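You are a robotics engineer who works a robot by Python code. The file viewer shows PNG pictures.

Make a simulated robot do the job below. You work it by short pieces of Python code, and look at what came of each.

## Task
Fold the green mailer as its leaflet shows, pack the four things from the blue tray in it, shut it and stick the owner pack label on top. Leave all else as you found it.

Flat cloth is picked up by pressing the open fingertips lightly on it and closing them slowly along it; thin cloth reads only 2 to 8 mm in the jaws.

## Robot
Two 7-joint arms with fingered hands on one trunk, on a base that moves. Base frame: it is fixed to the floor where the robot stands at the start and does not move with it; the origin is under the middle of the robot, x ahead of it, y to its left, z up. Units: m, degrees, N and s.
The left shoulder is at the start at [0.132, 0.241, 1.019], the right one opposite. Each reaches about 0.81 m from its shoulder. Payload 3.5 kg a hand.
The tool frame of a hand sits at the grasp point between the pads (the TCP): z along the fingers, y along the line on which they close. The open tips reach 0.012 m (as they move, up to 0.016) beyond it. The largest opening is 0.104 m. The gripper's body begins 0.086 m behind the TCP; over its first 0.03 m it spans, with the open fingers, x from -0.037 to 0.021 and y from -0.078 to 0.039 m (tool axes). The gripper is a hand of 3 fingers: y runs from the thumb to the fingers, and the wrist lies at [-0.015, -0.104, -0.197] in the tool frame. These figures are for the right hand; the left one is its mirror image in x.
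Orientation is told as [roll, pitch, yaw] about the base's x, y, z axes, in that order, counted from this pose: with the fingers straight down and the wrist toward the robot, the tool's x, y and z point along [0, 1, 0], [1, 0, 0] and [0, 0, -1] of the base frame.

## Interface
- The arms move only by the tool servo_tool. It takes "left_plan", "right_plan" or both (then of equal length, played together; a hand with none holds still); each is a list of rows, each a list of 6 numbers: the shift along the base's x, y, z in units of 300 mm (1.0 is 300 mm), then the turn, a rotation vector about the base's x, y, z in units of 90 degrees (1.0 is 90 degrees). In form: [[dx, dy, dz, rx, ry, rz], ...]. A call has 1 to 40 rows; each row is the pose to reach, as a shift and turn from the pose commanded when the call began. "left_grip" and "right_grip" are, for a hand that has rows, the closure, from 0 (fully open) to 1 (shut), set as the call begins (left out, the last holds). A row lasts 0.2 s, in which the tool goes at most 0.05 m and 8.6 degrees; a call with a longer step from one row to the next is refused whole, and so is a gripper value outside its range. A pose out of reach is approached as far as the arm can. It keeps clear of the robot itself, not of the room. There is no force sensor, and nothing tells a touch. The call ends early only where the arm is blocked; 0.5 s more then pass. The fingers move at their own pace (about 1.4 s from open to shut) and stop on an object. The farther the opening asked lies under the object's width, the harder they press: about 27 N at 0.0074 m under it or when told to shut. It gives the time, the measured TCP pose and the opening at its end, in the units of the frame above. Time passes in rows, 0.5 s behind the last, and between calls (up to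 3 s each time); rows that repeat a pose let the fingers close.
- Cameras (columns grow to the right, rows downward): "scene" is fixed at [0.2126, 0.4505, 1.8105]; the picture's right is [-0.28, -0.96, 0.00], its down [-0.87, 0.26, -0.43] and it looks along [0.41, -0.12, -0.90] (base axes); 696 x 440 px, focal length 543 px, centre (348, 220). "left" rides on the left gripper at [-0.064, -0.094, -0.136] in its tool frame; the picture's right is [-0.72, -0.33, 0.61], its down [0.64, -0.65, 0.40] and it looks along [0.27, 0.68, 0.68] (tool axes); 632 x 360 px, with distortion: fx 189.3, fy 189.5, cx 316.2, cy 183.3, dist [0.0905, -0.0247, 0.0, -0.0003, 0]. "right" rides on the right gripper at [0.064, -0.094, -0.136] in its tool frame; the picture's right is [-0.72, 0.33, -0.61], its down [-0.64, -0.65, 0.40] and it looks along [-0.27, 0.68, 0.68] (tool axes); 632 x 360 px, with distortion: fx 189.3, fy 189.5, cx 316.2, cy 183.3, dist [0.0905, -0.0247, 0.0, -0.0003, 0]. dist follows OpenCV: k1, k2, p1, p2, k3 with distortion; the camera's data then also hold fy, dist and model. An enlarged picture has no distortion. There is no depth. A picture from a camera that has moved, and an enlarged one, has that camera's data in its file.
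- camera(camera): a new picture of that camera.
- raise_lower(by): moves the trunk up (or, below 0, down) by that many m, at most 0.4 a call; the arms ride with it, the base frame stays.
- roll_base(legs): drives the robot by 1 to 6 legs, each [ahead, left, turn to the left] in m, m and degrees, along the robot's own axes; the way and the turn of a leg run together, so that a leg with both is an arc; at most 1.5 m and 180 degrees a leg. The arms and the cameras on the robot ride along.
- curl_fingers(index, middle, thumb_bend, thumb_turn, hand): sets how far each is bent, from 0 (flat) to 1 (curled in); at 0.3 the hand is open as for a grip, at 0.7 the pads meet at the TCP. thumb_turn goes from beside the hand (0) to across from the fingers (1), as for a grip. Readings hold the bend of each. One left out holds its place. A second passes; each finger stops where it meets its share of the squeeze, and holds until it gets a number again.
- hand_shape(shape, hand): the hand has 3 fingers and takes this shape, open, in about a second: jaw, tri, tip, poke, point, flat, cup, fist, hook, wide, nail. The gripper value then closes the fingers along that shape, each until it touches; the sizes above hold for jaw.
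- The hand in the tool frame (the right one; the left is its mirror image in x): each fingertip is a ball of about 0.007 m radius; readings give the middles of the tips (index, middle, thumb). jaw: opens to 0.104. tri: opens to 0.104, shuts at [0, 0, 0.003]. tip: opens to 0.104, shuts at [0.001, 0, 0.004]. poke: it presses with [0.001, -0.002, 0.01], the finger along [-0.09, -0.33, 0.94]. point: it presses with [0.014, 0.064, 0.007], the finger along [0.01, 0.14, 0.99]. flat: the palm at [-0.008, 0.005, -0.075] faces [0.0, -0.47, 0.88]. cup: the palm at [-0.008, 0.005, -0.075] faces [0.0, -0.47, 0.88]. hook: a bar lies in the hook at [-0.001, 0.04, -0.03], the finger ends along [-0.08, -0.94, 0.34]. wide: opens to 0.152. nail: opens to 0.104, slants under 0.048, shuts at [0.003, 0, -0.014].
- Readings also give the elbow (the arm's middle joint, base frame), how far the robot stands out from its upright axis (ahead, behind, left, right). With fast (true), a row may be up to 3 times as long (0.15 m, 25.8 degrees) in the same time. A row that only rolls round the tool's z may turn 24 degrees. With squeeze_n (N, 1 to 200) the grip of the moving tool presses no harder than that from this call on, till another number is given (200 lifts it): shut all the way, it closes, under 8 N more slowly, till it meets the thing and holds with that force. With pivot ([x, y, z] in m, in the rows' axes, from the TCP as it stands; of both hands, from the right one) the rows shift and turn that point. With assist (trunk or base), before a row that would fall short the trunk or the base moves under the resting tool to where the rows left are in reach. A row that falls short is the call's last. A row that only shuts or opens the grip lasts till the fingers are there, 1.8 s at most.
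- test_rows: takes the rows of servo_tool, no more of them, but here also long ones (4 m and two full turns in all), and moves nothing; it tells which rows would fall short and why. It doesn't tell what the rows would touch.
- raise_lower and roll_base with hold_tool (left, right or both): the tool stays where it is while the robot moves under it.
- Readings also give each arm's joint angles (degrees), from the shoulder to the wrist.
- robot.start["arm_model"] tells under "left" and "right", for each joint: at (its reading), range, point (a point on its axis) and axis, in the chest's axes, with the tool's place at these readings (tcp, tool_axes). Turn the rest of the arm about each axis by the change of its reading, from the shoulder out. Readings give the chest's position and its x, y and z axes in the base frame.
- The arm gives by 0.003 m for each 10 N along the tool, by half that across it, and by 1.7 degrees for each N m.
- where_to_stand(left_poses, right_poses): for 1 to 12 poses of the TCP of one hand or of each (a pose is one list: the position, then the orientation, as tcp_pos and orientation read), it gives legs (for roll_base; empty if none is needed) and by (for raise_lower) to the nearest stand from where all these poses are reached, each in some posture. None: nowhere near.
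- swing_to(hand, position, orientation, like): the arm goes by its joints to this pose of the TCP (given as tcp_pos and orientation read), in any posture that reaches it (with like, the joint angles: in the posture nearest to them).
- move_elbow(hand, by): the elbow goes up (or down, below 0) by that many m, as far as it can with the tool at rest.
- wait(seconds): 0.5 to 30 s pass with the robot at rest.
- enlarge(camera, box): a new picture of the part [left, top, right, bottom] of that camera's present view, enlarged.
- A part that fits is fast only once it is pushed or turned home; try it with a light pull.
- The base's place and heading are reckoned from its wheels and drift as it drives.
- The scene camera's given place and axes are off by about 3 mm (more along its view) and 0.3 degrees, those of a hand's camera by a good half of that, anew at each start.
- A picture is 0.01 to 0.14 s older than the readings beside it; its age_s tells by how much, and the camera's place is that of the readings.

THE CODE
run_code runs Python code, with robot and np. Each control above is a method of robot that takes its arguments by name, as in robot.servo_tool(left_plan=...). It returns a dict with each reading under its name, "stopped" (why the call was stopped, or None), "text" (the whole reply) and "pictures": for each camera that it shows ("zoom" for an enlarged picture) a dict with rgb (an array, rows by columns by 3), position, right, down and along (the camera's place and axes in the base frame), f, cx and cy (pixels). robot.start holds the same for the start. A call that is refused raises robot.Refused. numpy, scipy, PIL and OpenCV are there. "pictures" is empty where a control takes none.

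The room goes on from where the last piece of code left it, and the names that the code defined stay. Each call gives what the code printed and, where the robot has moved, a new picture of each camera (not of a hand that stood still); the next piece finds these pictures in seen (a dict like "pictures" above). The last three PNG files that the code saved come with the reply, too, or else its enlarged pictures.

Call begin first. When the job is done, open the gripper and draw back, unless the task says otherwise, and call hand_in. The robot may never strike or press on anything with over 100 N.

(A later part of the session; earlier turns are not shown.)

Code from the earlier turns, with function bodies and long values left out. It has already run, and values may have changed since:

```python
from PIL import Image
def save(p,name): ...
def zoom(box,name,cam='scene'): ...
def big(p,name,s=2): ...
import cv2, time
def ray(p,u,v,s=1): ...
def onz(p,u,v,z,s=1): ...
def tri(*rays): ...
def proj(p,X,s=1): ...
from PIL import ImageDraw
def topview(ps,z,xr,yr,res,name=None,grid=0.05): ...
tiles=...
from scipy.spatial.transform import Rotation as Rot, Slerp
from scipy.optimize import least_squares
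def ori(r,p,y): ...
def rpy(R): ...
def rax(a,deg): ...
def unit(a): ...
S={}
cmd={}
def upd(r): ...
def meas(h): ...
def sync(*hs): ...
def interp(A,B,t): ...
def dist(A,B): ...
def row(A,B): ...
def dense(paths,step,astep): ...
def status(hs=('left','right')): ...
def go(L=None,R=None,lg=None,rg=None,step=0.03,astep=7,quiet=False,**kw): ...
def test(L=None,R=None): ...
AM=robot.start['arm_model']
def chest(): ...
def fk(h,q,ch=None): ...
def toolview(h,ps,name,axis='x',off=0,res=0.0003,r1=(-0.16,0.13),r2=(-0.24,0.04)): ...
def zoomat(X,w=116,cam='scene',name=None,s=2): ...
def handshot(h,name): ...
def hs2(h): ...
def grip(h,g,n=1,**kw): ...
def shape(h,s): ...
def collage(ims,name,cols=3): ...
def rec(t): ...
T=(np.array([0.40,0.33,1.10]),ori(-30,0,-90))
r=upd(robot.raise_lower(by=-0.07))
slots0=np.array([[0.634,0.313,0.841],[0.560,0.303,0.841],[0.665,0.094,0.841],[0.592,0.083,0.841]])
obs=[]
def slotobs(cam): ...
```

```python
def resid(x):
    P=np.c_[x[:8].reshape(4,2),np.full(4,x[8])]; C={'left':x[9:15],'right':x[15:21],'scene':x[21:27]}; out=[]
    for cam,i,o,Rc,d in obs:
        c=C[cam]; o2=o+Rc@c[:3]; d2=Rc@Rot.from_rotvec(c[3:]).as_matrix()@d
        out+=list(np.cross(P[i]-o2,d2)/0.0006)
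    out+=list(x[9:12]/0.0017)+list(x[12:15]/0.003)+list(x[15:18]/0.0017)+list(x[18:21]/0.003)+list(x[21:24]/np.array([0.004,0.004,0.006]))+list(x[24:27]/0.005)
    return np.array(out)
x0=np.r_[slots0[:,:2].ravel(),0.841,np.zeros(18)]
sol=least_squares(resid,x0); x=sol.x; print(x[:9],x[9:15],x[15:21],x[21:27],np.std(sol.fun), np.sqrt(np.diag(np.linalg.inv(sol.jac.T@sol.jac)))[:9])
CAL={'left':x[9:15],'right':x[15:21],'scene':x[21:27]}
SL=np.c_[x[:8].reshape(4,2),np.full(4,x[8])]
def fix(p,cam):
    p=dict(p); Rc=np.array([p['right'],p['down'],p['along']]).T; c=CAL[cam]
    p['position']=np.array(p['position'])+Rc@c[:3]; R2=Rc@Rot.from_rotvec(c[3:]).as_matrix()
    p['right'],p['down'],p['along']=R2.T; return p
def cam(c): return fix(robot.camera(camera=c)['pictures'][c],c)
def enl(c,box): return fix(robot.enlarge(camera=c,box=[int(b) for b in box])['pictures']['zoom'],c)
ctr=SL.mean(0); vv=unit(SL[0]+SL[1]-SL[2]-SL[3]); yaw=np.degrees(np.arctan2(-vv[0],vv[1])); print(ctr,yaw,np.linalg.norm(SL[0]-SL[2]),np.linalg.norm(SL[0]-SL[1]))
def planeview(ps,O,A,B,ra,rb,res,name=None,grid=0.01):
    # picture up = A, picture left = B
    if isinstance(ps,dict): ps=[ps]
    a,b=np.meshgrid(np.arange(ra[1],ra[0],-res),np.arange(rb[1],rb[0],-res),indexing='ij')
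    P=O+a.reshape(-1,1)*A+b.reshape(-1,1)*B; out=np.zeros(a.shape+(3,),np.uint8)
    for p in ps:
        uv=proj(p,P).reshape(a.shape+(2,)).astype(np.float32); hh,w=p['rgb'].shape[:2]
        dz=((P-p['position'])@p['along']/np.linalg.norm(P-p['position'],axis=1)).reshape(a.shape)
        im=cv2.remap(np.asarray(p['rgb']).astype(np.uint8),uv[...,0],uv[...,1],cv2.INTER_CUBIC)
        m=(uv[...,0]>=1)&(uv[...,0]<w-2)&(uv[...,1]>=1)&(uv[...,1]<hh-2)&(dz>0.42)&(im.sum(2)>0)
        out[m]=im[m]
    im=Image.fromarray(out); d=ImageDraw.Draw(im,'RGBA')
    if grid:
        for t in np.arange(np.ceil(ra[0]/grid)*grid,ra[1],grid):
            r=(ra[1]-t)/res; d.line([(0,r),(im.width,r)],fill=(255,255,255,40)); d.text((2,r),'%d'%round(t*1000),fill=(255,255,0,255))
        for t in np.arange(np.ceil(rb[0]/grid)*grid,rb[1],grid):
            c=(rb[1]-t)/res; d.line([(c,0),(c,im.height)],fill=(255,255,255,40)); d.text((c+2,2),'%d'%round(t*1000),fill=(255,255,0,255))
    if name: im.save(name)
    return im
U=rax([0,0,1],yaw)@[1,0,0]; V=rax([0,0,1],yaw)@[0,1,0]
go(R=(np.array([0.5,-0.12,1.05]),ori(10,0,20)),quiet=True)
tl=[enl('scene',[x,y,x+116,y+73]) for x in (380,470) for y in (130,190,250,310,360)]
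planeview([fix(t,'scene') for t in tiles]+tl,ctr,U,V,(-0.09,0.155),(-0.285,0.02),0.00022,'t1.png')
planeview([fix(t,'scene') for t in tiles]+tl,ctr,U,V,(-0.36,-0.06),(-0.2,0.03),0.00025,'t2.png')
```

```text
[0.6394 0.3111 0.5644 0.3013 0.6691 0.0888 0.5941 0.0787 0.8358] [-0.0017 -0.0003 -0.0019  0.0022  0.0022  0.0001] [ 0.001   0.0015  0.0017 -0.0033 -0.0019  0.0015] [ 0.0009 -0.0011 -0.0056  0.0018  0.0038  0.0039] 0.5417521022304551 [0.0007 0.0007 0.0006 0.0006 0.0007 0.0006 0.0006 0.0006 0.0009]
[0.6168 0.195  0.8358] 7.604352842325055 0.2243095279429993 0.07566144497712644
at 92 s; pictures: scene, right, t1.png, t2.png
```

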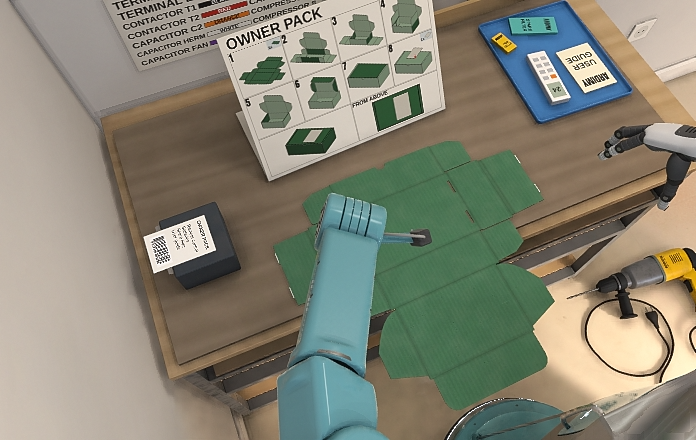

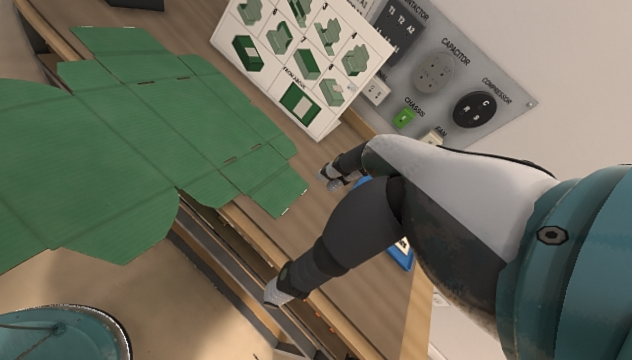

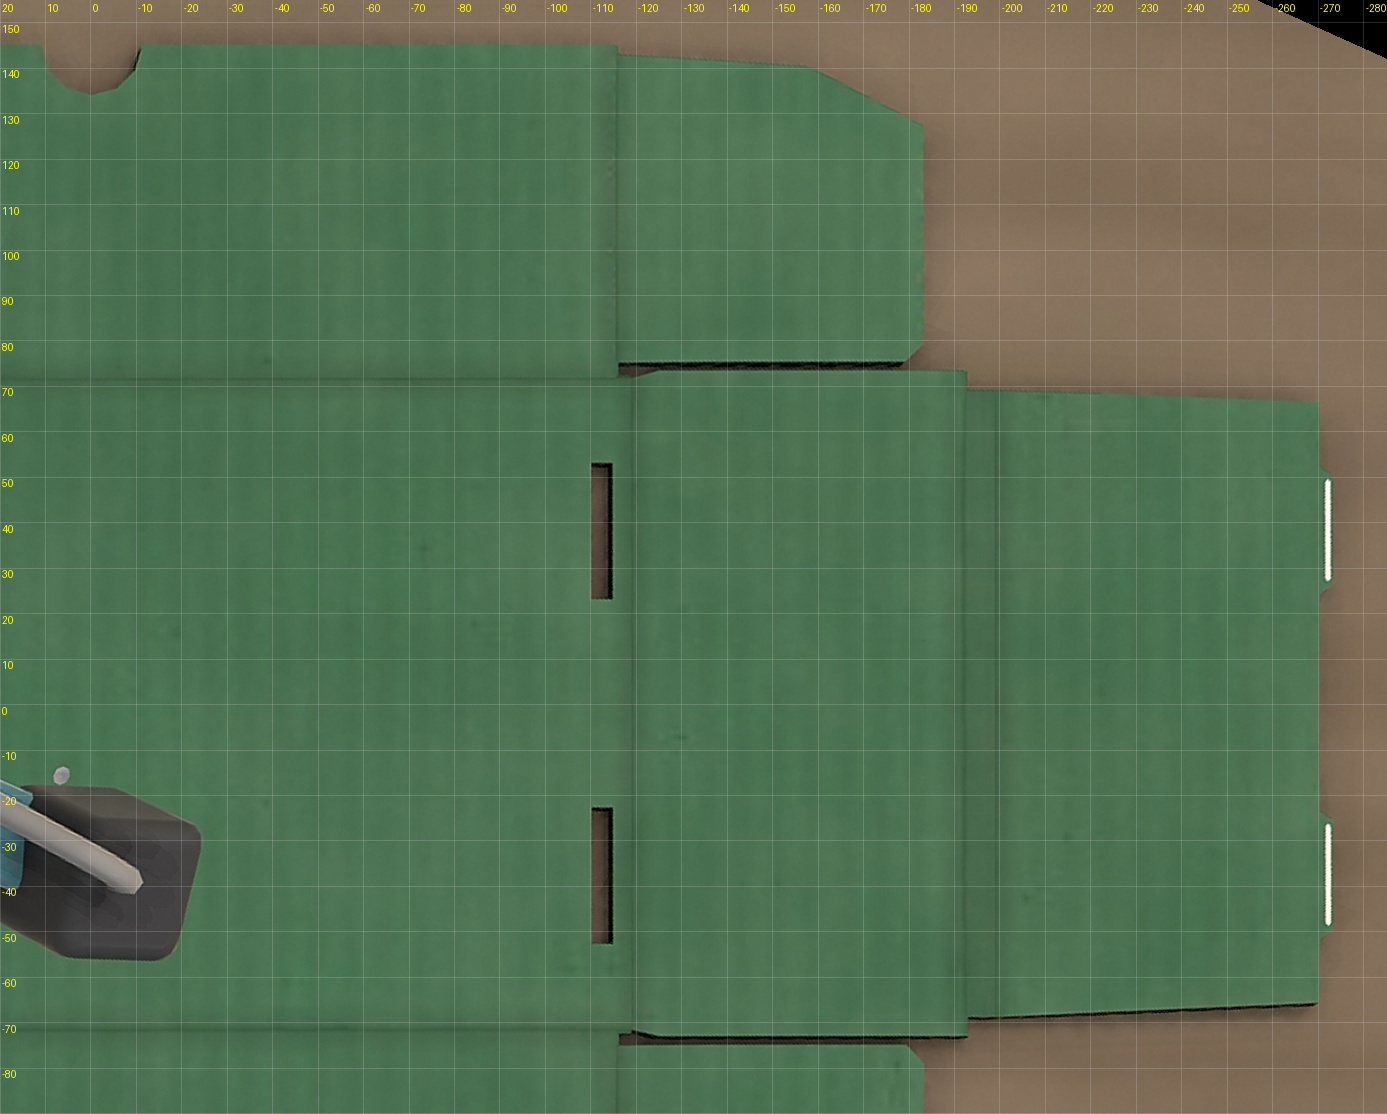

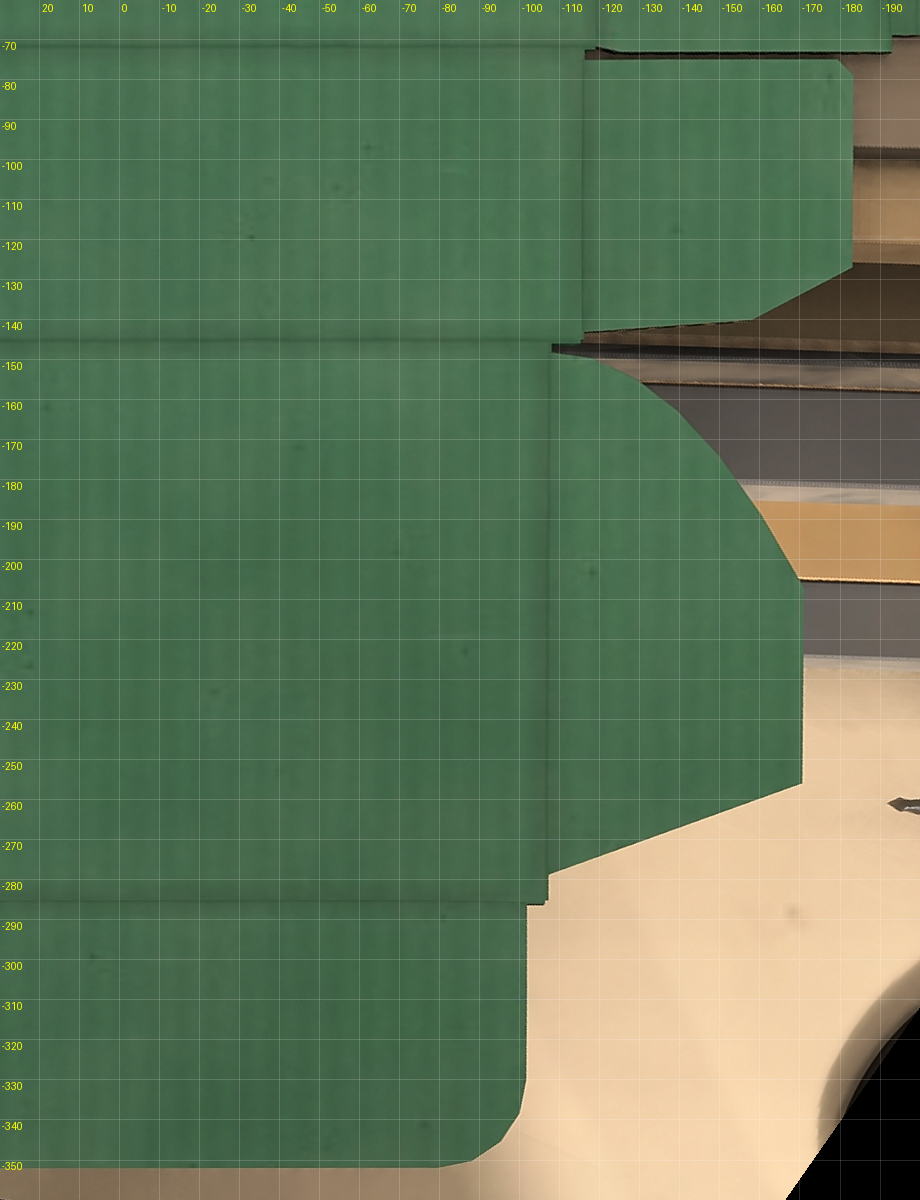

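```python
mm=0.001
PAN={} # name:(parent, hinge point(u,v), outward dir(u,v), polygon)
PAN['base']=(None,None,None,[(72,119),(72,-119),(-72,-119),(-72,119)])
PAN['F']=('base',(72,0),(1,0),[(72,116),(145,116),(145,-116),(72,-116)])
PAN['B']=('base',(-72,0),(-1,0),[(-72,116),(-145.5,116),(-145.5,-116),(-72,-116)])
PAN['lid']=('B',(-145.5,0),(-1,0),[(-145.5,107),(-285.5,107),(-285.5,-107),(-145.5,-107)])
PAN['tuck']=('lid',(-285.5,0),(-1,0),[(-285.5,101.5),(-330,101.5),(-345,95),(-352,80),(-352,-80),(-345,-95),(-330,-101.5),(-285.5,-101.5)])
for s,n in((1,'p'),(-1,'m')):
    ear=[(75,116),(75,179),(79,183),(127,183),(140,158),(143,116)]
    PAN['eF'+n]=('F',(0,115.5*s),(0,s),[(a,b*s) for a,b in ear])
    PAN['eB'+n]=('B',(0,115.5*s),(0,s),[(-a,b*s) for a,b in ear])
    PAN['S'+n]=('base',(0,119*s),(0,s),[(73.5,119*s),(73.5,192.5*s),(-73.5,192.5*s),(-73.5,119*s)])
    PAN['T'+n]=('S'+n,(0,192.5*s),(0,s),[(69,192.5*s),(69,199.5*s),(-69,199.5*s),(-69,192.5*s)])
    PAN['I'+n]=('T'+n,(0,199.5*s),(0,s),[(69,199.5*s),(66,270*s),(-66,270*s),(-69,199.5*s)])
    PAN['W'+n]=('lid',(0,107*s),(0,s),[(a,b*s) for a,b in[(-148,107),(-150,119),(-156,130),(-163,140),(-175,150),(-188,160),(-206,170.5),(-256,170.5),(-279,107)]])
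box={'c':np.array([ctr[0],ctr[1],0.835]),'yaw':yaw}; box.update({k:0. for k in PAN if k!='base'})
def panT(n,b=None):
    b=b or box
    if n=='base': return rax([0,0,1],b['yaw']),np.array(b['c'],float)
    par,hp,od,_=PAN[n]; Rp,tp=panT(par,b); hp=np.r_[hp,0]*mm
    Rh=rax(np.cross(np.r_[od,0],[0,0,1]),b[n])
    return Rp@Rh, tp+Rp@(hp-Rh@hp)
def PP(n,u,v,w=0,b=None,**ov):
    if ov: b=dict(b or box,**ov)
    R_,t=panT(n,b); return t+R_@np.array([u,v,w])*mm
def poly(n,b=None):
    R_,t=panT(n,b); return t+(np.c_[np.array(PAN[n][3]),np.zeros(len(PAN[n][3]))]*mm)@R_.T
def toB(X,b=None):
    R_,t=panT('base',b); return (np.array(X)-t)@R_/mm
def pdist(n,X,b=None):
    R_,t=panT(n,b); Q=(X-t)@R_; pg=np.array(PAN[n][3])*mm
    A=pg; Bq=np.roll(pg,-1,0); E=Bq-A
    d=Q[:,None,:2]-A[None]; tt=np.clip((d*E).sum(2)/(E*E).sum(1),0,1)
    de=np.linalg.norm(d-tt[...,None]*E,axis=2).min(1)
    cr=E[None,:,0]*d[...,1]-E[None,:,1]*d[...,0]; ins=(cr>=0).all(1)|(cr<=0).all(1)
    return np.hypot(np.where(ins,0,de),Q[:,2])-0.0008
def overlay(p,name,b=None,s=2,extra=None):
    im=Image.fromarray(np.asarray(p['rgb']).astype(np.uint8)); im=im.resize((im.width*s,im.height*s),Image.LANCZOS); d=ImageDraw.Draw(im,'RGBA')
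    for n in PAN:
        P=poly(n,b); P=np.vstack([np.linspace(P[i],P[(i+1)%len(P)],6) for i in range(len(P))])
        if (((P-p['position'])@p['along'])/np.linalg.norm(P-p['position'],axis=1)).min()<0.4: continue
        d.line([tuple(x) for x in proj(p,P,s)],fill=(255,255,0,130),width=1)
    if extra is not None:
        for u,v in proj(p,extra,s): d.ellipse([u-3,v-3,u+3,v+3],outline=(255,0,0,255))
    if name: im.save(name)
    return im
# hand model (right hand, tool frame)
def finger(tip,x0):
    M=np.array([0.031,-0.077]); Ls=(0.047,0.026,0.0145)
    def ch(a):
        an=[a[0],a[0]-a[1],a[0]-1.75*a[1]]; P=[M]
        for l,t in zip(Ls,an): P.append(P[-1]+l*np.array([np.sin(t),np.cos(t)]))
        return np.array(P)
    a=least_squares(lambda a:ch(a)[-1]-tip[1:],[0.5,0.6],bounds=([-1,0],[1.4,2])).x; P=ch(a); P[-1]=tip[1:]
    return np.c_[np.linspace(x0,tip[0],4),P]
TIPS={'jaw0':[[0.006,0.059,0.003],[-0.011,0.059,0.004],[0,-0.059,0.002]],'jaw1':[[0.0057,0.0028,0.0042],[-0.0111,0.002,0.0032],[-0.0006,-0.006,0.003]],
'nail':[[0.0015,0.0299,-0.0134],[-0.0081,-0.004,-0.0478],[0.0006,-0.0312,-0.0139]],'point':[[0.0142,0.0647,-0.0006],[-0.0097,-0.0082,-0.0523],[0.0192,0.0331,-0.0268]],
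'poke':[[-0.0001,0.0133,0.0055],[-0.0092,-0.0032,-0.0412],[0.0358,0.0401,-0.0302]],'flat':[[0.0114,0.0937,-0.0209],[-0.0114,0.1007,-0.0132],[0.0421,0.0568,-0.0474]],
'tip1':[[0.0007,0.0056,0.0043],[-0.0091,-0.0047,-0.0474],[-0.0003,-0.0073,0.0043]],'wide':[[0.0063,0.0811,-0.0135],[-0.0103,0.0795,-0.012],[0.0069,-0.0765,-0.0101]],
'hook':[[0.0082,0.033,-0.0163],[-0.0103,0.0392,-0.01],[0.0495,0.0501,-0.0426]]}
def jawtips(g): return (np.array(TIPS['jaw0'])*(1-g)+np.array([[0.006,0.007,0.004],[-0.011,0.007,0.004],[0,-0.008,0.003]])*g)
_hc={}
def handsph(h,sh):
    tips=np.array(TIPS[sh] if isinstance(sh,str) else sh,float); key=(h,tips.round(4).tobytes())
    if key in _hc: return _hc[key]
    o=[]
    def cap(n,a,b,r1,r2,k=5):
        for t in np.linspace(0,1,k): o.append((n,np.array(a)+(np.array(b)-np.array(a))*t,r1+(r2-r1)*t))
    for n,t,x0 in(('idx',tips[0],0.010),('mid',tips[1],-0.012)):
        P=finger(t,x0); cap(n,P[0],P[1],0.010,0.009); cap(n,P[1],P[2],0.008,0.0075,4); cap(n,P[2],(P[2]+P[3])/2,0.0075,0.007,2); o.append((n+'T',P[3],0.0075))
    b0=np.array([0.008,-0.025,-0.088]); t=tips[2]
    if isinstance(sh,str) and sh=='nail': J1,J2=np.array([0.004,-0.049,-0.048]),np.array([0.002,-0.053,-0.019])
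    else:
        L=np.linalg.norm(t-b0); bul=np.sqrt(max(0.1**2-L*L,0))*0.35; nb=unit(np.cross([1,0,0],t-b0))
        J1=b0+(t-b0)*0.48+nb*bul*0.9; J2=b0+(t-b0)*0.8+nb*bul*0.8
    cap('th',b0+(J1-b0)*0.2,b0+(J1-b0)*0.7,0.016,0.015,3); cap('th',J1,J2,0.011,0.009,4); cap('th',J2,(J2+t)/2,0.008,0.008,2); o.append(('thT',t,0.008))
    for x in(-0.016,-0.002,0.011):
        cap('palm',(x,0.022,-0.08),(x,-0.04,-0.115),0.013,0.016,6); cap('palm',(x,-0.04,-0.10),(x,-0.06,-0.11),0.013,0.014,2)
    ax=np.array([0,0.6,0.8]); W=np.array([-0.015,-0.104,-0.197])
    for l in(0.075,0.055):
        for a in np.radians(np.arange(0,360,45)): o.append(('flange',W+ax*l+0.024*(np.cos(a)*np.array([1,0,0])+np.sin(a)*np.array([0,0.8,-0.6])),0.013))
    o.append(('wrist',W,0.055)); o.append(('wrist',W+ax*0.03,0.042))
    o.append(('cam',np.array([0.067,-0.103,-0.146]),0.023)); cap('cam',(0.02,-0.075,-0.13),(0.06,-0.1,-0.15),0.01,0.01,4)
    N=np.array([a[0] for a in o]); C=np.array([a[1] for a in o]); Rr=np.array([a[2] for a in o])
    if h=='left': C=C*[-1,1,1]
    _hc[key]=(N,C,Rr); return _hc[key]
def hw(h,pose,sh):
    N,C,Rr=handsph(h,sh); return N,pose[0]+C@pose[1].T,Rr
def curtips(h): return np.array(S[h+'_fingertips'])*([-1,1,1] if h=='left' else [1,1,1])
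def tipw(h,i,pose=None):
    pose=pose or meas(h); return pose[0]+pose[1]@np.array(S[h+'_fingertips'][i])
def at(h,sh,i,X,Rm):
    t=np.array((TIPS[sh] if isinstance(sh,str) else sh)[i],float)*([-1,1,1] if h=='left' else [1,1,1]); return (np.array(X)-Rm@t,Rm)
ZT=0.834
def clear(h,pose,sh,b=None,lim=0.008,skip=()):
    N,C,Rr=hw(h,pose,sh); out={}
    ds={n:pdist(n,C,b)-Rr for n in PAN}
    e=(C[:,0]-(0.529-0.114*(C[:,1]-0.0)))  # past bench front
    ds['table']=np.hypot(np.maximum(0,-e),np.maximum(0,C[:,2]-ZT))-Rr
    for n,f in OBS.items(): ds[n]=f(C)-Rr
    for n,d in ds.items():
        for part in set(N[d<lim]):
            if part not in skip: out[(n,str(part))]=round(float(d[N==part].min()*1000))
    return out
def boxd(c,yaw,half):
    Rz=rax([0,0,1],yaw); return lambda C:np.linalg.norm(np.maximum(np.abs((C-np.array(c))@Rz)-half,0),axis=1)
OBS={}
def hh(pl,sl,pr,sr):
    N1,C1,R1=hw('left',pl,sl); N2,C2,R2=hw('right',pr,sr); D=np.linalg.norm(C1[:,None]-C2[None],axis=2)-R1[:,None]-R2[None]
    i,j=np.unravel_index(D.argmin(),D.shape); return round(D.min()*1000),str(N1[i]),str(N2[j])
sc=cam('scene'); pr=cam('right'); overlay(pr,'o1.png'); 
z1=enl('scene',[130,180,260,295]); z2=enl('scene',[200,0,460,190]); big(z2,'z2.png')
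z3=enl('right',[200,0,420,150]); big(z3,'z3.png')
```

```text
at 96 s; pictures: o1.png, z2.png, z3.png
```

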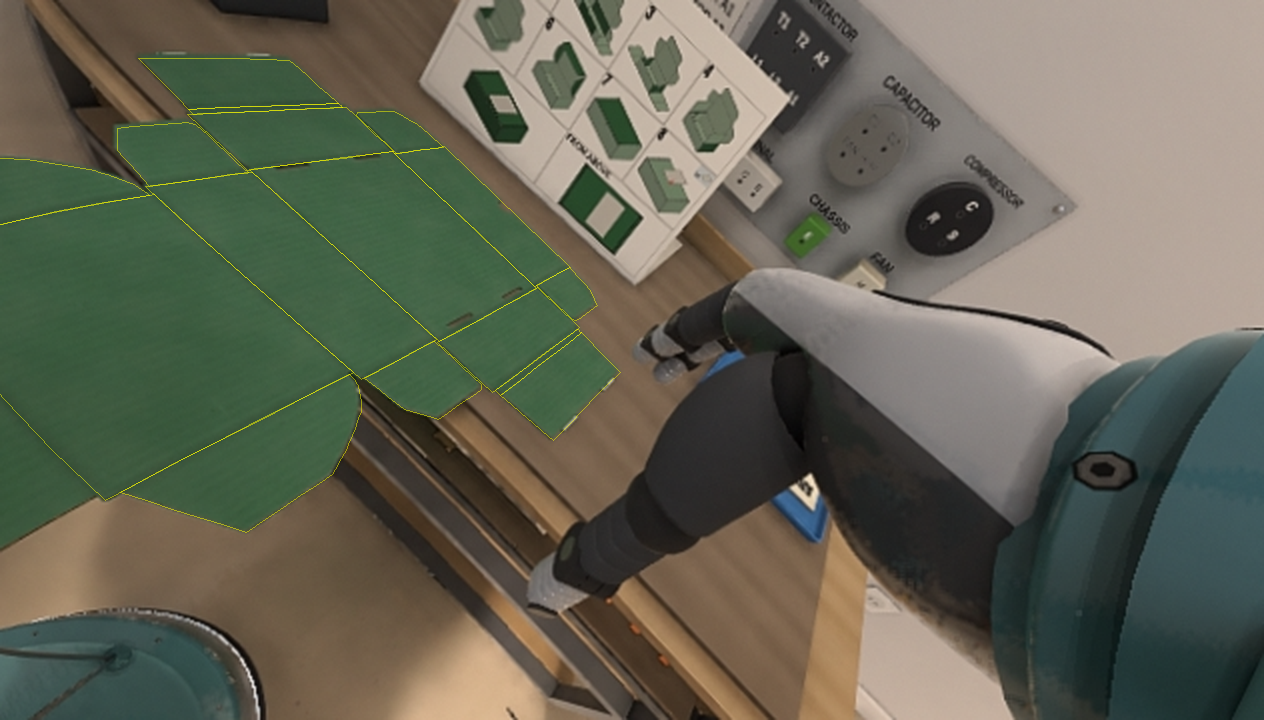

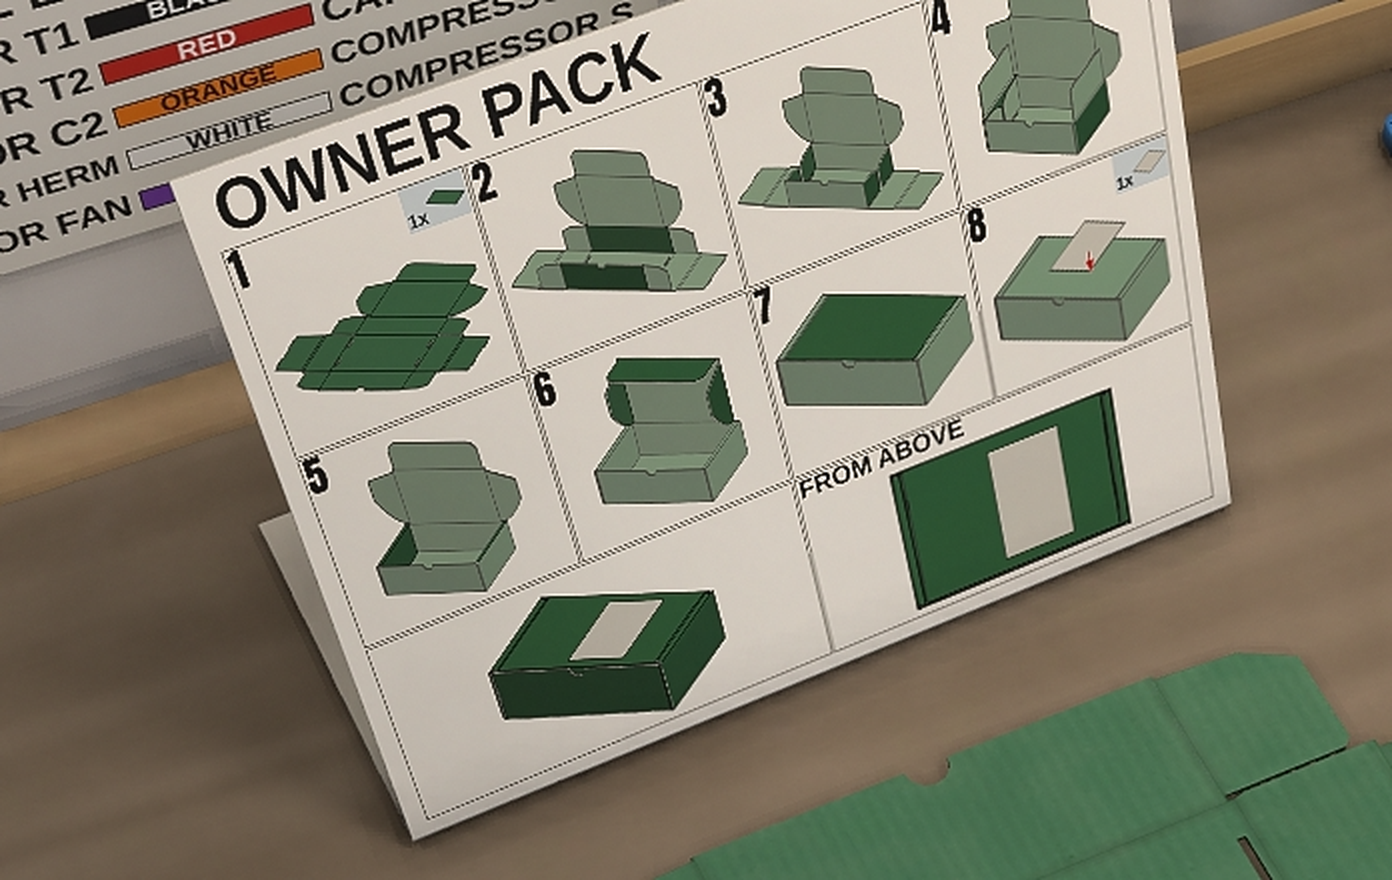

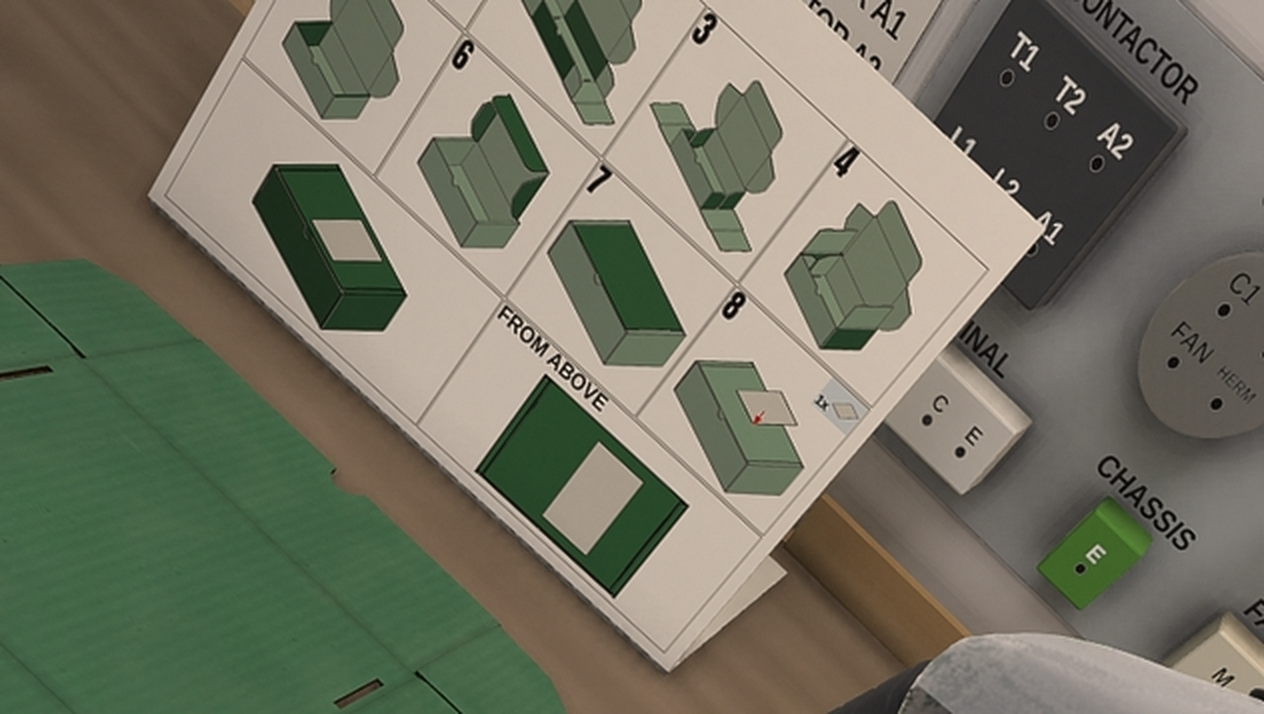

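```python
LA=onz(z2,414,838,ZT+0.002,2); LB=onz(z2,1231,503,ZT+0.002,2); LC,e=tri(ray(z2,958,208,2),ray(z3,739,283,2)); print(LA,LB,LC,e)
Ln=unit(np.cross(LC-LA,LB-LA)); Lu=unit(LB-LA); Lw=np.cross(Lu,Ln)*np.sign(np.cross(Lu,Ln)[2]); print(Ln,Lw)
o,d=ray(z2,171,181,2); LT=o+d*((LA-o)@Ln)/(d@Ln); print(LT)
def leafd(C):
    a=(C-LA)@Lu; b=(C-LA)@Lw; n=(C-LA)@Ln*np.sign(-Ln[0])
    return np.sqrt(np.maximum(0,np.maximum(-a,a-np.linalg.norm(LB-LA)))**2+np.maximum(0,b-(LT-LA)@Lw)**2+np.maximum(n,0)**2)
OBS['leaf']=leafd
z1=enl('scene',[130,190,260,295])
a=onz(z1,1080,660,ZT,2); b=onz(z1,625,835,ZT,2); print(a,b)
for zz in(0.89,0.90,0.91,0.92,0.93): print(zz,onz(z1,1028,548,zz,2),onz(z1,540,728,zz,2),onz(z1,868,98,zz,2),onz(z1,396,265,zz,2))
for uv in[(178,364),(560,234),(690,160)]: print('mat',onz(sc,*uv,ZT))
for uv in[(168,379),(300,331),(610,195)]: print('bench',onz(sc,*uv,ZT-0.003))
big(enl('scene',[150,290,330,403]),'z1.png')
```

```text
[0.7901 0.4449 0.836 ] [0.8574 0.0289 0.836 ] [0.9286 0.1538 0.9974] [0.0001, 0.0001]
[ 0.8616  0.1394 -0.488 ] [0.4818 0.0779 0.8728]
[0.9356 0.4692 1.0997]
[0.6181 0.5408 0.834 ] [0.6064 0.6474 0.834 ]
0.89 [0.6237 0.5411 0.89  ] [0.6129 0.6497 0.89  ] [0.743  0.5539 0.89  ] [0.7316 0.6633 0.89  ]
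0.9 [0.6192 0.5401 0.9   ] [0.6086 0.6475 0.9   ] [0.7372 0.5528 0.9   ] [0.726 0.661 0.9  ]
0.91 [0.6148 0.5392 0.91  ] [0.6042 0.6454 0.91  ] [0.7315 0.5516 0.91  ] [0.7204 0.6587 0.91  ]
0.92 [0.6103 0.5382 0.92  ] [0.5999 0.6432 0.92  ] [0.7257 0.5505 0.92  ] [0.7148 0.6564 0.92  ]
0.93 [0.6059 0.5372 0.93  ] [0.5956 0.641  0.93  ] [0.72   0.5494 0.93  ] [0.7091 0.6541 0.93  ]
mat [0.4735 0.6847 0.834 ]
mat [ 0.5085 -0.0791  0.834 ]
mat [ 0.5854 -0.4195  0.834 ]
bench [0.4535 0.7064 0.831 ]
bench [0.4694 0.4623 0.831 ]
bench [ 0.5597 -0.2185  0.831 ]
at 98 s; pictures: z1.png
```

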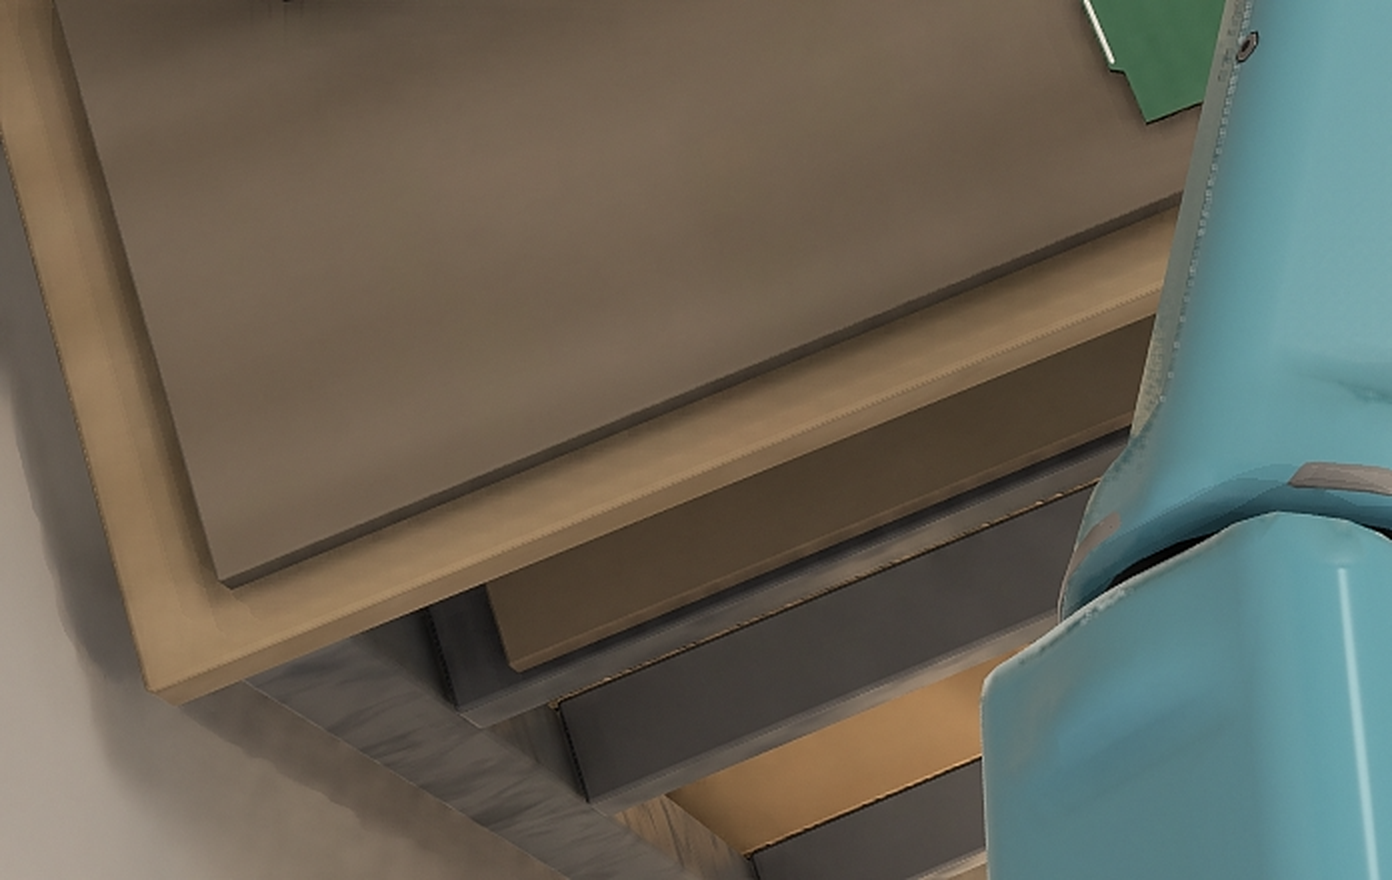

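```python
OBS['disp']=boxd([0.673,0.615,0.868],6,np.array([0.062,0.075,0.037]))
def BR(r,p,y): return ori(r,p,y+box['yaw'])
def ik(h,pose,q0,ch=None,w=0.002):
    rg=np.array(AM[h]['range']); q0=np.clip(q0,rg[:,0]+1e-3,rg[:,1]-1e-3)
    def f(q):
        p,Rm,_=fk(h,q,ch); return np.r_[(p-pose[0])*1000,Rot.from_matrix(Rm@pose[1].T).as_rotvec()*300,(q-q0)*w]
    s=least_squares(f,q0,bounds=(rg[:,0],rg[:,1]),max_nfev=60); return s.x,np.linalg.norm(s.fun[:6])
def postures(h,pose,n=14,ch=None):
    rg=np.array(AM[h]['range']); rs=np.random.RandomState(0); out=[]
    for i in range(n):
        q,e=ik(h,pose,rg[:,0]+(rg[:,1]-rg[:,0])*rs.uniform(0.1,0.9,7),ch)
        if e<1.5: out.append((round(float(np.minimum(q-rg[:,0],rg[:,1]-q).min())),q.round(0),fk(h,q,ch)[2][3]))
    out.sort(key=lambda a:-a[0])
    for o in out[:6]: print('  ',o[0],o[1],'elbow',o[2])
    return out
HL=(PP('base',15,110,11),BR(0,0,-90))
print(test(L=HL)); postures('left',HL)
def backpose(a,D=62,v=-10):
    roll=np.interp(a,[0,15,60,130],[118,118,85,75])
    return at('right','point',0,PP('B',-72-D,v,-8.3,B=a),BR(roll,0,0))
for a in(0,10,20,40,60,90,110,120):
    b=dict(box,B=a); print(a,clear('right',backpose(a),'point',b),clear('left',HL,'jaw0',b,skip=('idxT','midT','thT','idx','mid','th')),hh(HL,'jaw0',backpose(a),'point'))
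p0=backpose(-15); postures('right',backpose(0)); print(test(R=[(p0[0]+[-0.03,-0.2,0],p0[1]),p0]+[backpose(a) for a in (0,30,60,90,110)]))
```

```text
left hand would fall short: row 1 (row 1: joint 1, 2, 5 at its end (1 is at the shoulder); short by 0.034 m and 11.0 degrees; another posture of the arm reaches the last pose; with assist the robot looks for a place from which the rows are in reach)
left fingertips at the last pose, as now bent (base frame): [[0.62, 0.248, 0.843], [0.637, 0.249, 0.842], [0.61, 0.365, 0.844]]
   42 [ 84.  34. -83.  49. -61.  73.  97.] elbow [0.3432 0.4238 1.0943]
   41 [ 82.  34. -78.  49. -65.  74.  98.] elbow [0.3421 0.4227 1.088 ]
   35 [ 76.  32. -62.  49. -78.  80. 100.] elbow [0.3393 0.4161 1.0671]
   34 [ 75.  32. -59.  49.  99. -81. -80.] elbow [0.339  0.414  1.0629]
   31 [ 72.  30. -51.  49.  93. -84. -80.] elbow [0.3385 0.4082 1.0528]
   29 [ 70.  28. -45.  49.  88. -86. -80.] elbow [0.3385 0.4026 1.0452]
0 {('B', 'idxT'): 0, ('B', 'idx'): 5, ('lid', 'idxT'): 6, ('lid', 'thT'): 7} {} (141, 'idxT', 'idxT')
10 {('B', 'idxT'): 0, ('B', 'idx'): 4, ('lid', 'idxT'): 6} {} (140, 'idx', 'idxT')
20 {('B', 'idxT'): 0, ('B', 'idx'): 4, ('lid', 'idxT'): 6} {} (138, 'idx', 'idxT')
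40 {('B', 'idxT'): 0, ('B', 'idx'): 1, ('lid', 'idxT'): 6} {} (130, 'idx', 'idxT')
60 {('B', 'idxT'): 0, ('B', 'idx'): -1, ('lid', 'idxT'): 6, ('lid', 'idx'): 5} {} (117, 'idx', 'idxT')
90 {('B', 'idxT'): 0, ('B', 'idx'): -2, ('lid', 'idxT'): 6, ('lid', 'idx'): 4} {} (92, 'idx', 'idxT')
110 {('B', 'idxT'): 0, ('B', 'idx'): -1, ('lid', 'idxT'): 6, ('lid', 'idx'): 4} {('Wp', 'flange'): 6, ('Wp', 'wrist'): 5} (76, 'idx', 'idxT')
120 {('B', 'idxT'): 0, ('B', 'idx'): 0, ('lid', 'idxT'): 6, ('lid', 'idx'): 4} {('lid', 'palm'): 0, ('Wp', 'palm'): -14, ('Wp', 'flange'): -8, ('Wp', 'wrist'): -6} (68, 'idx', 'idxT')
   30 [ 37.   7. -95.  58.  58.  62.  86.] elbow [ 0.2889 -0.2192  0.8916]
   30 [ 32.   7. -87.  58.  49.  59.  89.] elbow [ 0.2731 -0.2212  0.8842]
   30 [  35.    7.  -92.   58. -126.  -61.  -92.] elbow [ 0.2822 -0.2204  0.8883]
   29 [  38.    6.  -97.   58. -120.  -63.  -94.] elbow [ 0.2927 -0.2183  0.8936]
   17 [  26.    6.  -73.   58. -147.  -54.  -84.] elbow [ 0.2455 -0.2191  0.8739]
   13 [  24.    5.  -71.   58. -151.  -53.  -82.] elbow [ 0.2402 -0.2179  0.8723]
every row is in reach
right fingertips at the last pose, as now bent (base frame): [[0.554, 0.179, 0.887], [0.554, 0.177, 0.87], [0.437, 0.161, 0.882]]
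at 103 s; pictures: scene
```

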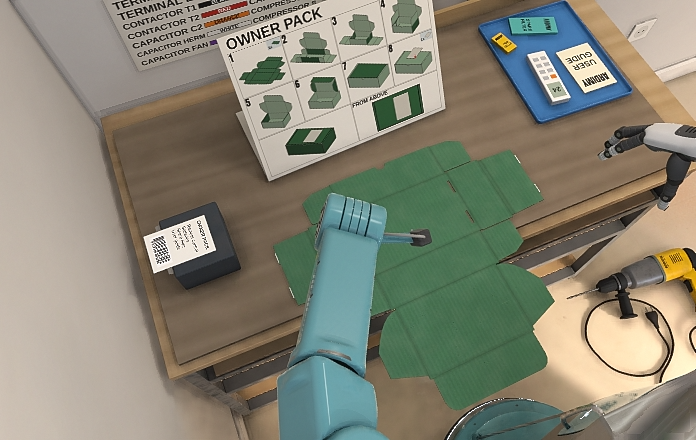

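```python
def swingcheck(h,q1,sh='jaw0'):
    q0=np.array(S[h+'_joint angles']); w=-1; zmin=9; cl={}
    for t in np.linspace(0,1,15):
        p,Rm,pts=fk(h,q0+(q1-q0)*t); N,C,Rr=hw(h,(p,Rm),sh); n=np.array([-0.113,0.9936,0])
        w=max(w,(C@n+Rr).max(),pts[3]@n+0.065); zmin=min(zmin,(C[:,2]-Rr).min()); cl.update(clear(h,(p,Rm),sh,lim=0.03))
    print('wall gap',round(0.678-w,3),'zmin',round(zmin,3),cl)
def swing(h,pose,like=None):
    a=dict(hand=h,position=list(map(float,pose[0])),orientation=list(map(float,rpy(pose[1]))))
    if like is not None: a['like']=list(map(float,like))
    r=upd(robot.swing_to(**a)); cmd[h]=pose
    if r['stopped']: print('STOPPED',r['stopped']); sync(h)
    status([h])
HL=(PP('base',15,125,11),BR(0,0,-90))
T=(HL[0]+[-0.12,0,0.17],BR(0,0,-60))
q,e=ik('left',T,np.array([80,40,-65,80,100,-80,-60.])); print(q,e); swingcheck('left',q)
```

```text
[ 72.0162  66.1211 -46.0082 110.1598  97.7137 -75.9351 -18.4641] 0.003222661235849764
wall gap 0.073 zmin 0.991 {}
at 103 s; pictures: none, as the robot has not moved
```

```python
swing('left',T,q)
go(L=[(HL[0]+[0,0,0.08],HL[1]),(HL[0]+[0,0,0.012],HL[1])])
def probe(h,n,dz=-0.001,d=None):
    d=np.array([0,0,dz]) if d is None else np.array(d)
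    for i in range(n):
        go(**{h[0].upper():(cmd[h][0]+d,cmd[h][1])},quiet=True)
        m=meas(h); print(cmd[h][0],np.round((m[0]-cmd[h][0])*1000,1),np.round(np.degrees(Rot.from_matrix(m[1]@cmd[h][1].T).as_rotvec()),1),'tipz',[round(tipw(h,i)[2],4) for i in range(3)],S[h+'_bend'])
probe('left',7,-0.002)
```

```text
left tcp [0.4945 0.3217 1.0143] rpy [-0.3, 0.0, -52.4] err [-0.6  0.8 -1.7] 0.3 w 0.1036 q [69.8, 65.2, -43.6, 109.5, 97.1, -77.0, -18.9] elb [0.2098, 0.5301, 1.1114]
left tcp [0.6144 0.3212 0.8586] rpy [-0.1, -0.1, -82.2] err [-0.7  0.3  0.6] 0.2 w 0.1036 q [73.0, 31.3, -50.9, 47.7, 93.8, -85.7, -80.9] elb [0.3332, 0.415, 1.0628]
[0.6151 0.3209 0.856 ] [-0.6 -0.1  0.7] [-0.   0.1  0.2] tipz [np.float64(0.8534), np.float64(0.8527), np.float64(0.8535)] [0.3, 0.3, 0.3, 0.97]
[0.6151 0.3209 0.854 ] [-0.4 -0.6  0. ] [-0.   0.1  0.2] tipz [np.float64(0.8507), np.float64(0.85), np.float64(0.8508)] [0.3, 0.3, 0.3, 0.97]
[0.6151 0.3209 0.852 ] [-0.5 -0.6  1.8] [-0.1  0.1  0.2] tipz [np.float64(0.8506), np.float64(0.8499), np.float64(0.8505)] [0.3, 0.3, 0.3, 0.97]
[0.6151 0.3209 0.85  ] [ 0.2 -0.3  1.5] [-0.1  0.1  0.2] tipz [np.float64(0.8483), np.float64(0.8476), np.float64(0.8482)] [0.3, 0.3, 0.3, 0.97]
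[0.6151 0.3209 0.848 ] [-0.6  0.4  0.8] [-0.   0.1  0.2] tipz [np.float64(0.8455), np.float64(0.8448), np.float64(0.8456)] [0.3, 0.3, 0.3, 0.97]
[0.6151 0.3209 0.846 ] [ 1.2 -1.5  1.4] [-0.1  0.1  0.2] tipz [np.float64(0.8442), np.float64(0.8435), np.float64(0.8441)] [0.3, 0.3, 0.3, 0.97]
[0.6151 0.3209 0.844 ] [-0.1  0.5  2. ] [-0.3 -0.   0.1] tipz [np.float64(0.843), np.float64(0.8423), np.float64(0.8425)] [0.3, 0.3, 0.3, 0.97]
at 116 s; pictures: scene, left
```

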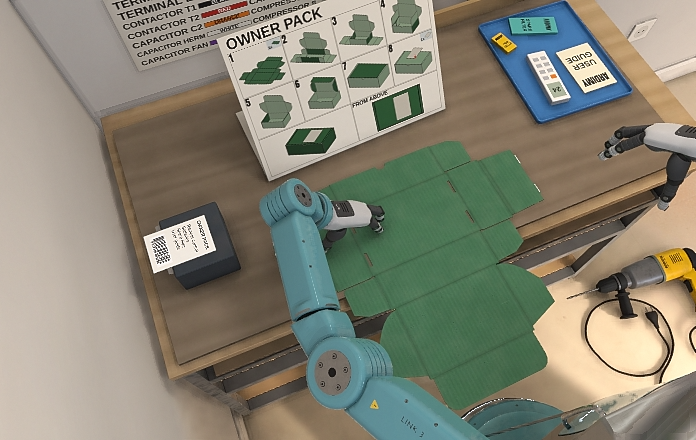

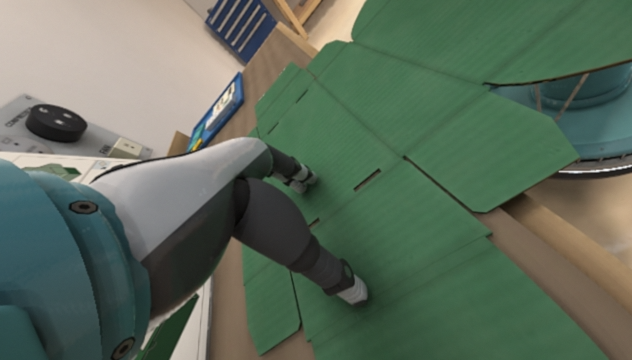

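```python
def probe(h,n,dz=-0.001,d=None):
    d=np.array([0,0,dz]) if d is None else np.array(d)
    for i in range(n):
        go(**{h[0].upper():(cmd[h][0]+d,cmd[h][1])},quiet=True)
        m=meas(h); print(cmd[h][0],np.round((m[0]-cmd[h][0])*1000,1),np.round(np.degrees(Rot.from_matrix(m[1]@cmd[h][1].T).as_rotvec()),1),'tipz',np.array([tipw(h,i)[2] for i in range(3)]),S[h+'_fingertips'])
probe('left',3,-0.0013)
```

```text
[0.6151 0.3209 0.8427] [0.3 0.1 3.1] [-0.5 -0.1  0.2] tipz [0.843  0.8423 0.8421] [[-0.0059, 0.0584, 0.0033], [0.0111, 0.0595, 0.004], [0.0006, -0.059, 0.0032]]
[0.6151 0.3209 0.8414] [ 0.7 -0.2  3.3] [-0.9 -0.4  0.2] tipz [0.8423 0.8417 0.8406] [[-0.0059, 0.0584, 0.0033], [0.0111, 0.0595, 0.004], [0.0006, -0.059, 0.0032]]
[0.6151 0.3209 0.8401] [ 0.3 -0.4  4.5] [-0.9 -0.3  0.1] tipz [0.8422 0.8416 0.8405] [[-0.0059, 0.0584, 0.0033], [0.0111, 0.0595, 0.004], [0.0006, -0.059, 0.0032]]
at 120 s; pictures: scene
```

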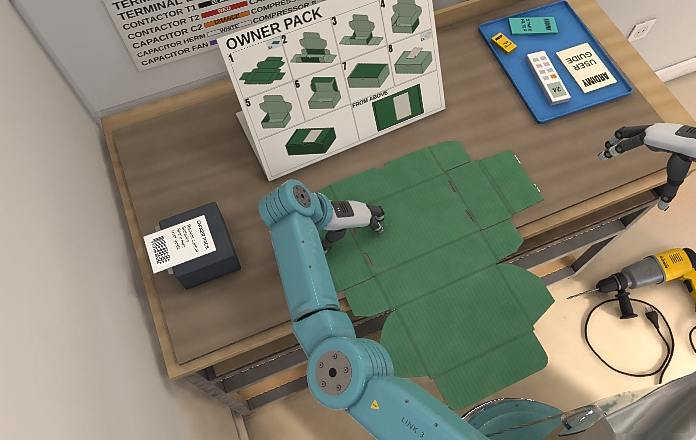

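```python
box['c'][2]=0.8343; ZT=0.8335
def pathcheck(h,path,sh,b=None,lim=0.006,other=None):
    D=dense({h:path},0.015,5)[h]; out={}; m=(999,)
    for p in D:
        for k,v in clear(h,p,sh,b,lim).items(): out[k]=min(out.get(k,99),v)
        if other is not None:
            o='left' if h=='right' else 'right'
            m=min(m,hh(p,sh,cmd[o],other) if h=='left' else hh(cmd[o],other,p,sh))
    print(h,'clear:',out,m if other is not None else '')
shape('right','point')
p0=backpose(0); p0=(p0[0]+[-0.012,0,-0.02],p0[1])
path=[(np.array([0.38,-0.12,0.98]),p0[1]),(p0[0]+[-0.0,-0.22,0],p0[1]),p0]
pathcheck('right',path,'point',lim=0.015); print(test(R=path))
go(R=path)
```

```text
right clear: {} 
right hand would fall short: row 2, 3 (row 2: the arm would meet the robot's body; short by 0.167 m and 0.0 degrees; another posture of the arm reaches the last pose; with assist the robot looks for a place from which the rows are in reach)
right fingertips at the last pose, as now bent (base frame): [[0.474, 0.168, 0.806], [0.407, 0.122, 0.759], [0.446, 0.139, 0.797]]
right tcp [ 0.3836 -0.1079  0.9499] rpy [118.2, -0.3, 7.8] err [ -24.6 -273.8  156.2] 0.4 w 0.0 q [-18.7, -4.6, 18.3, 115.3, -61.0, 72.6, -172.8] elb [0.0318, -0.2233, 0.8865]
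at 128 s; pictures: scene, right
```

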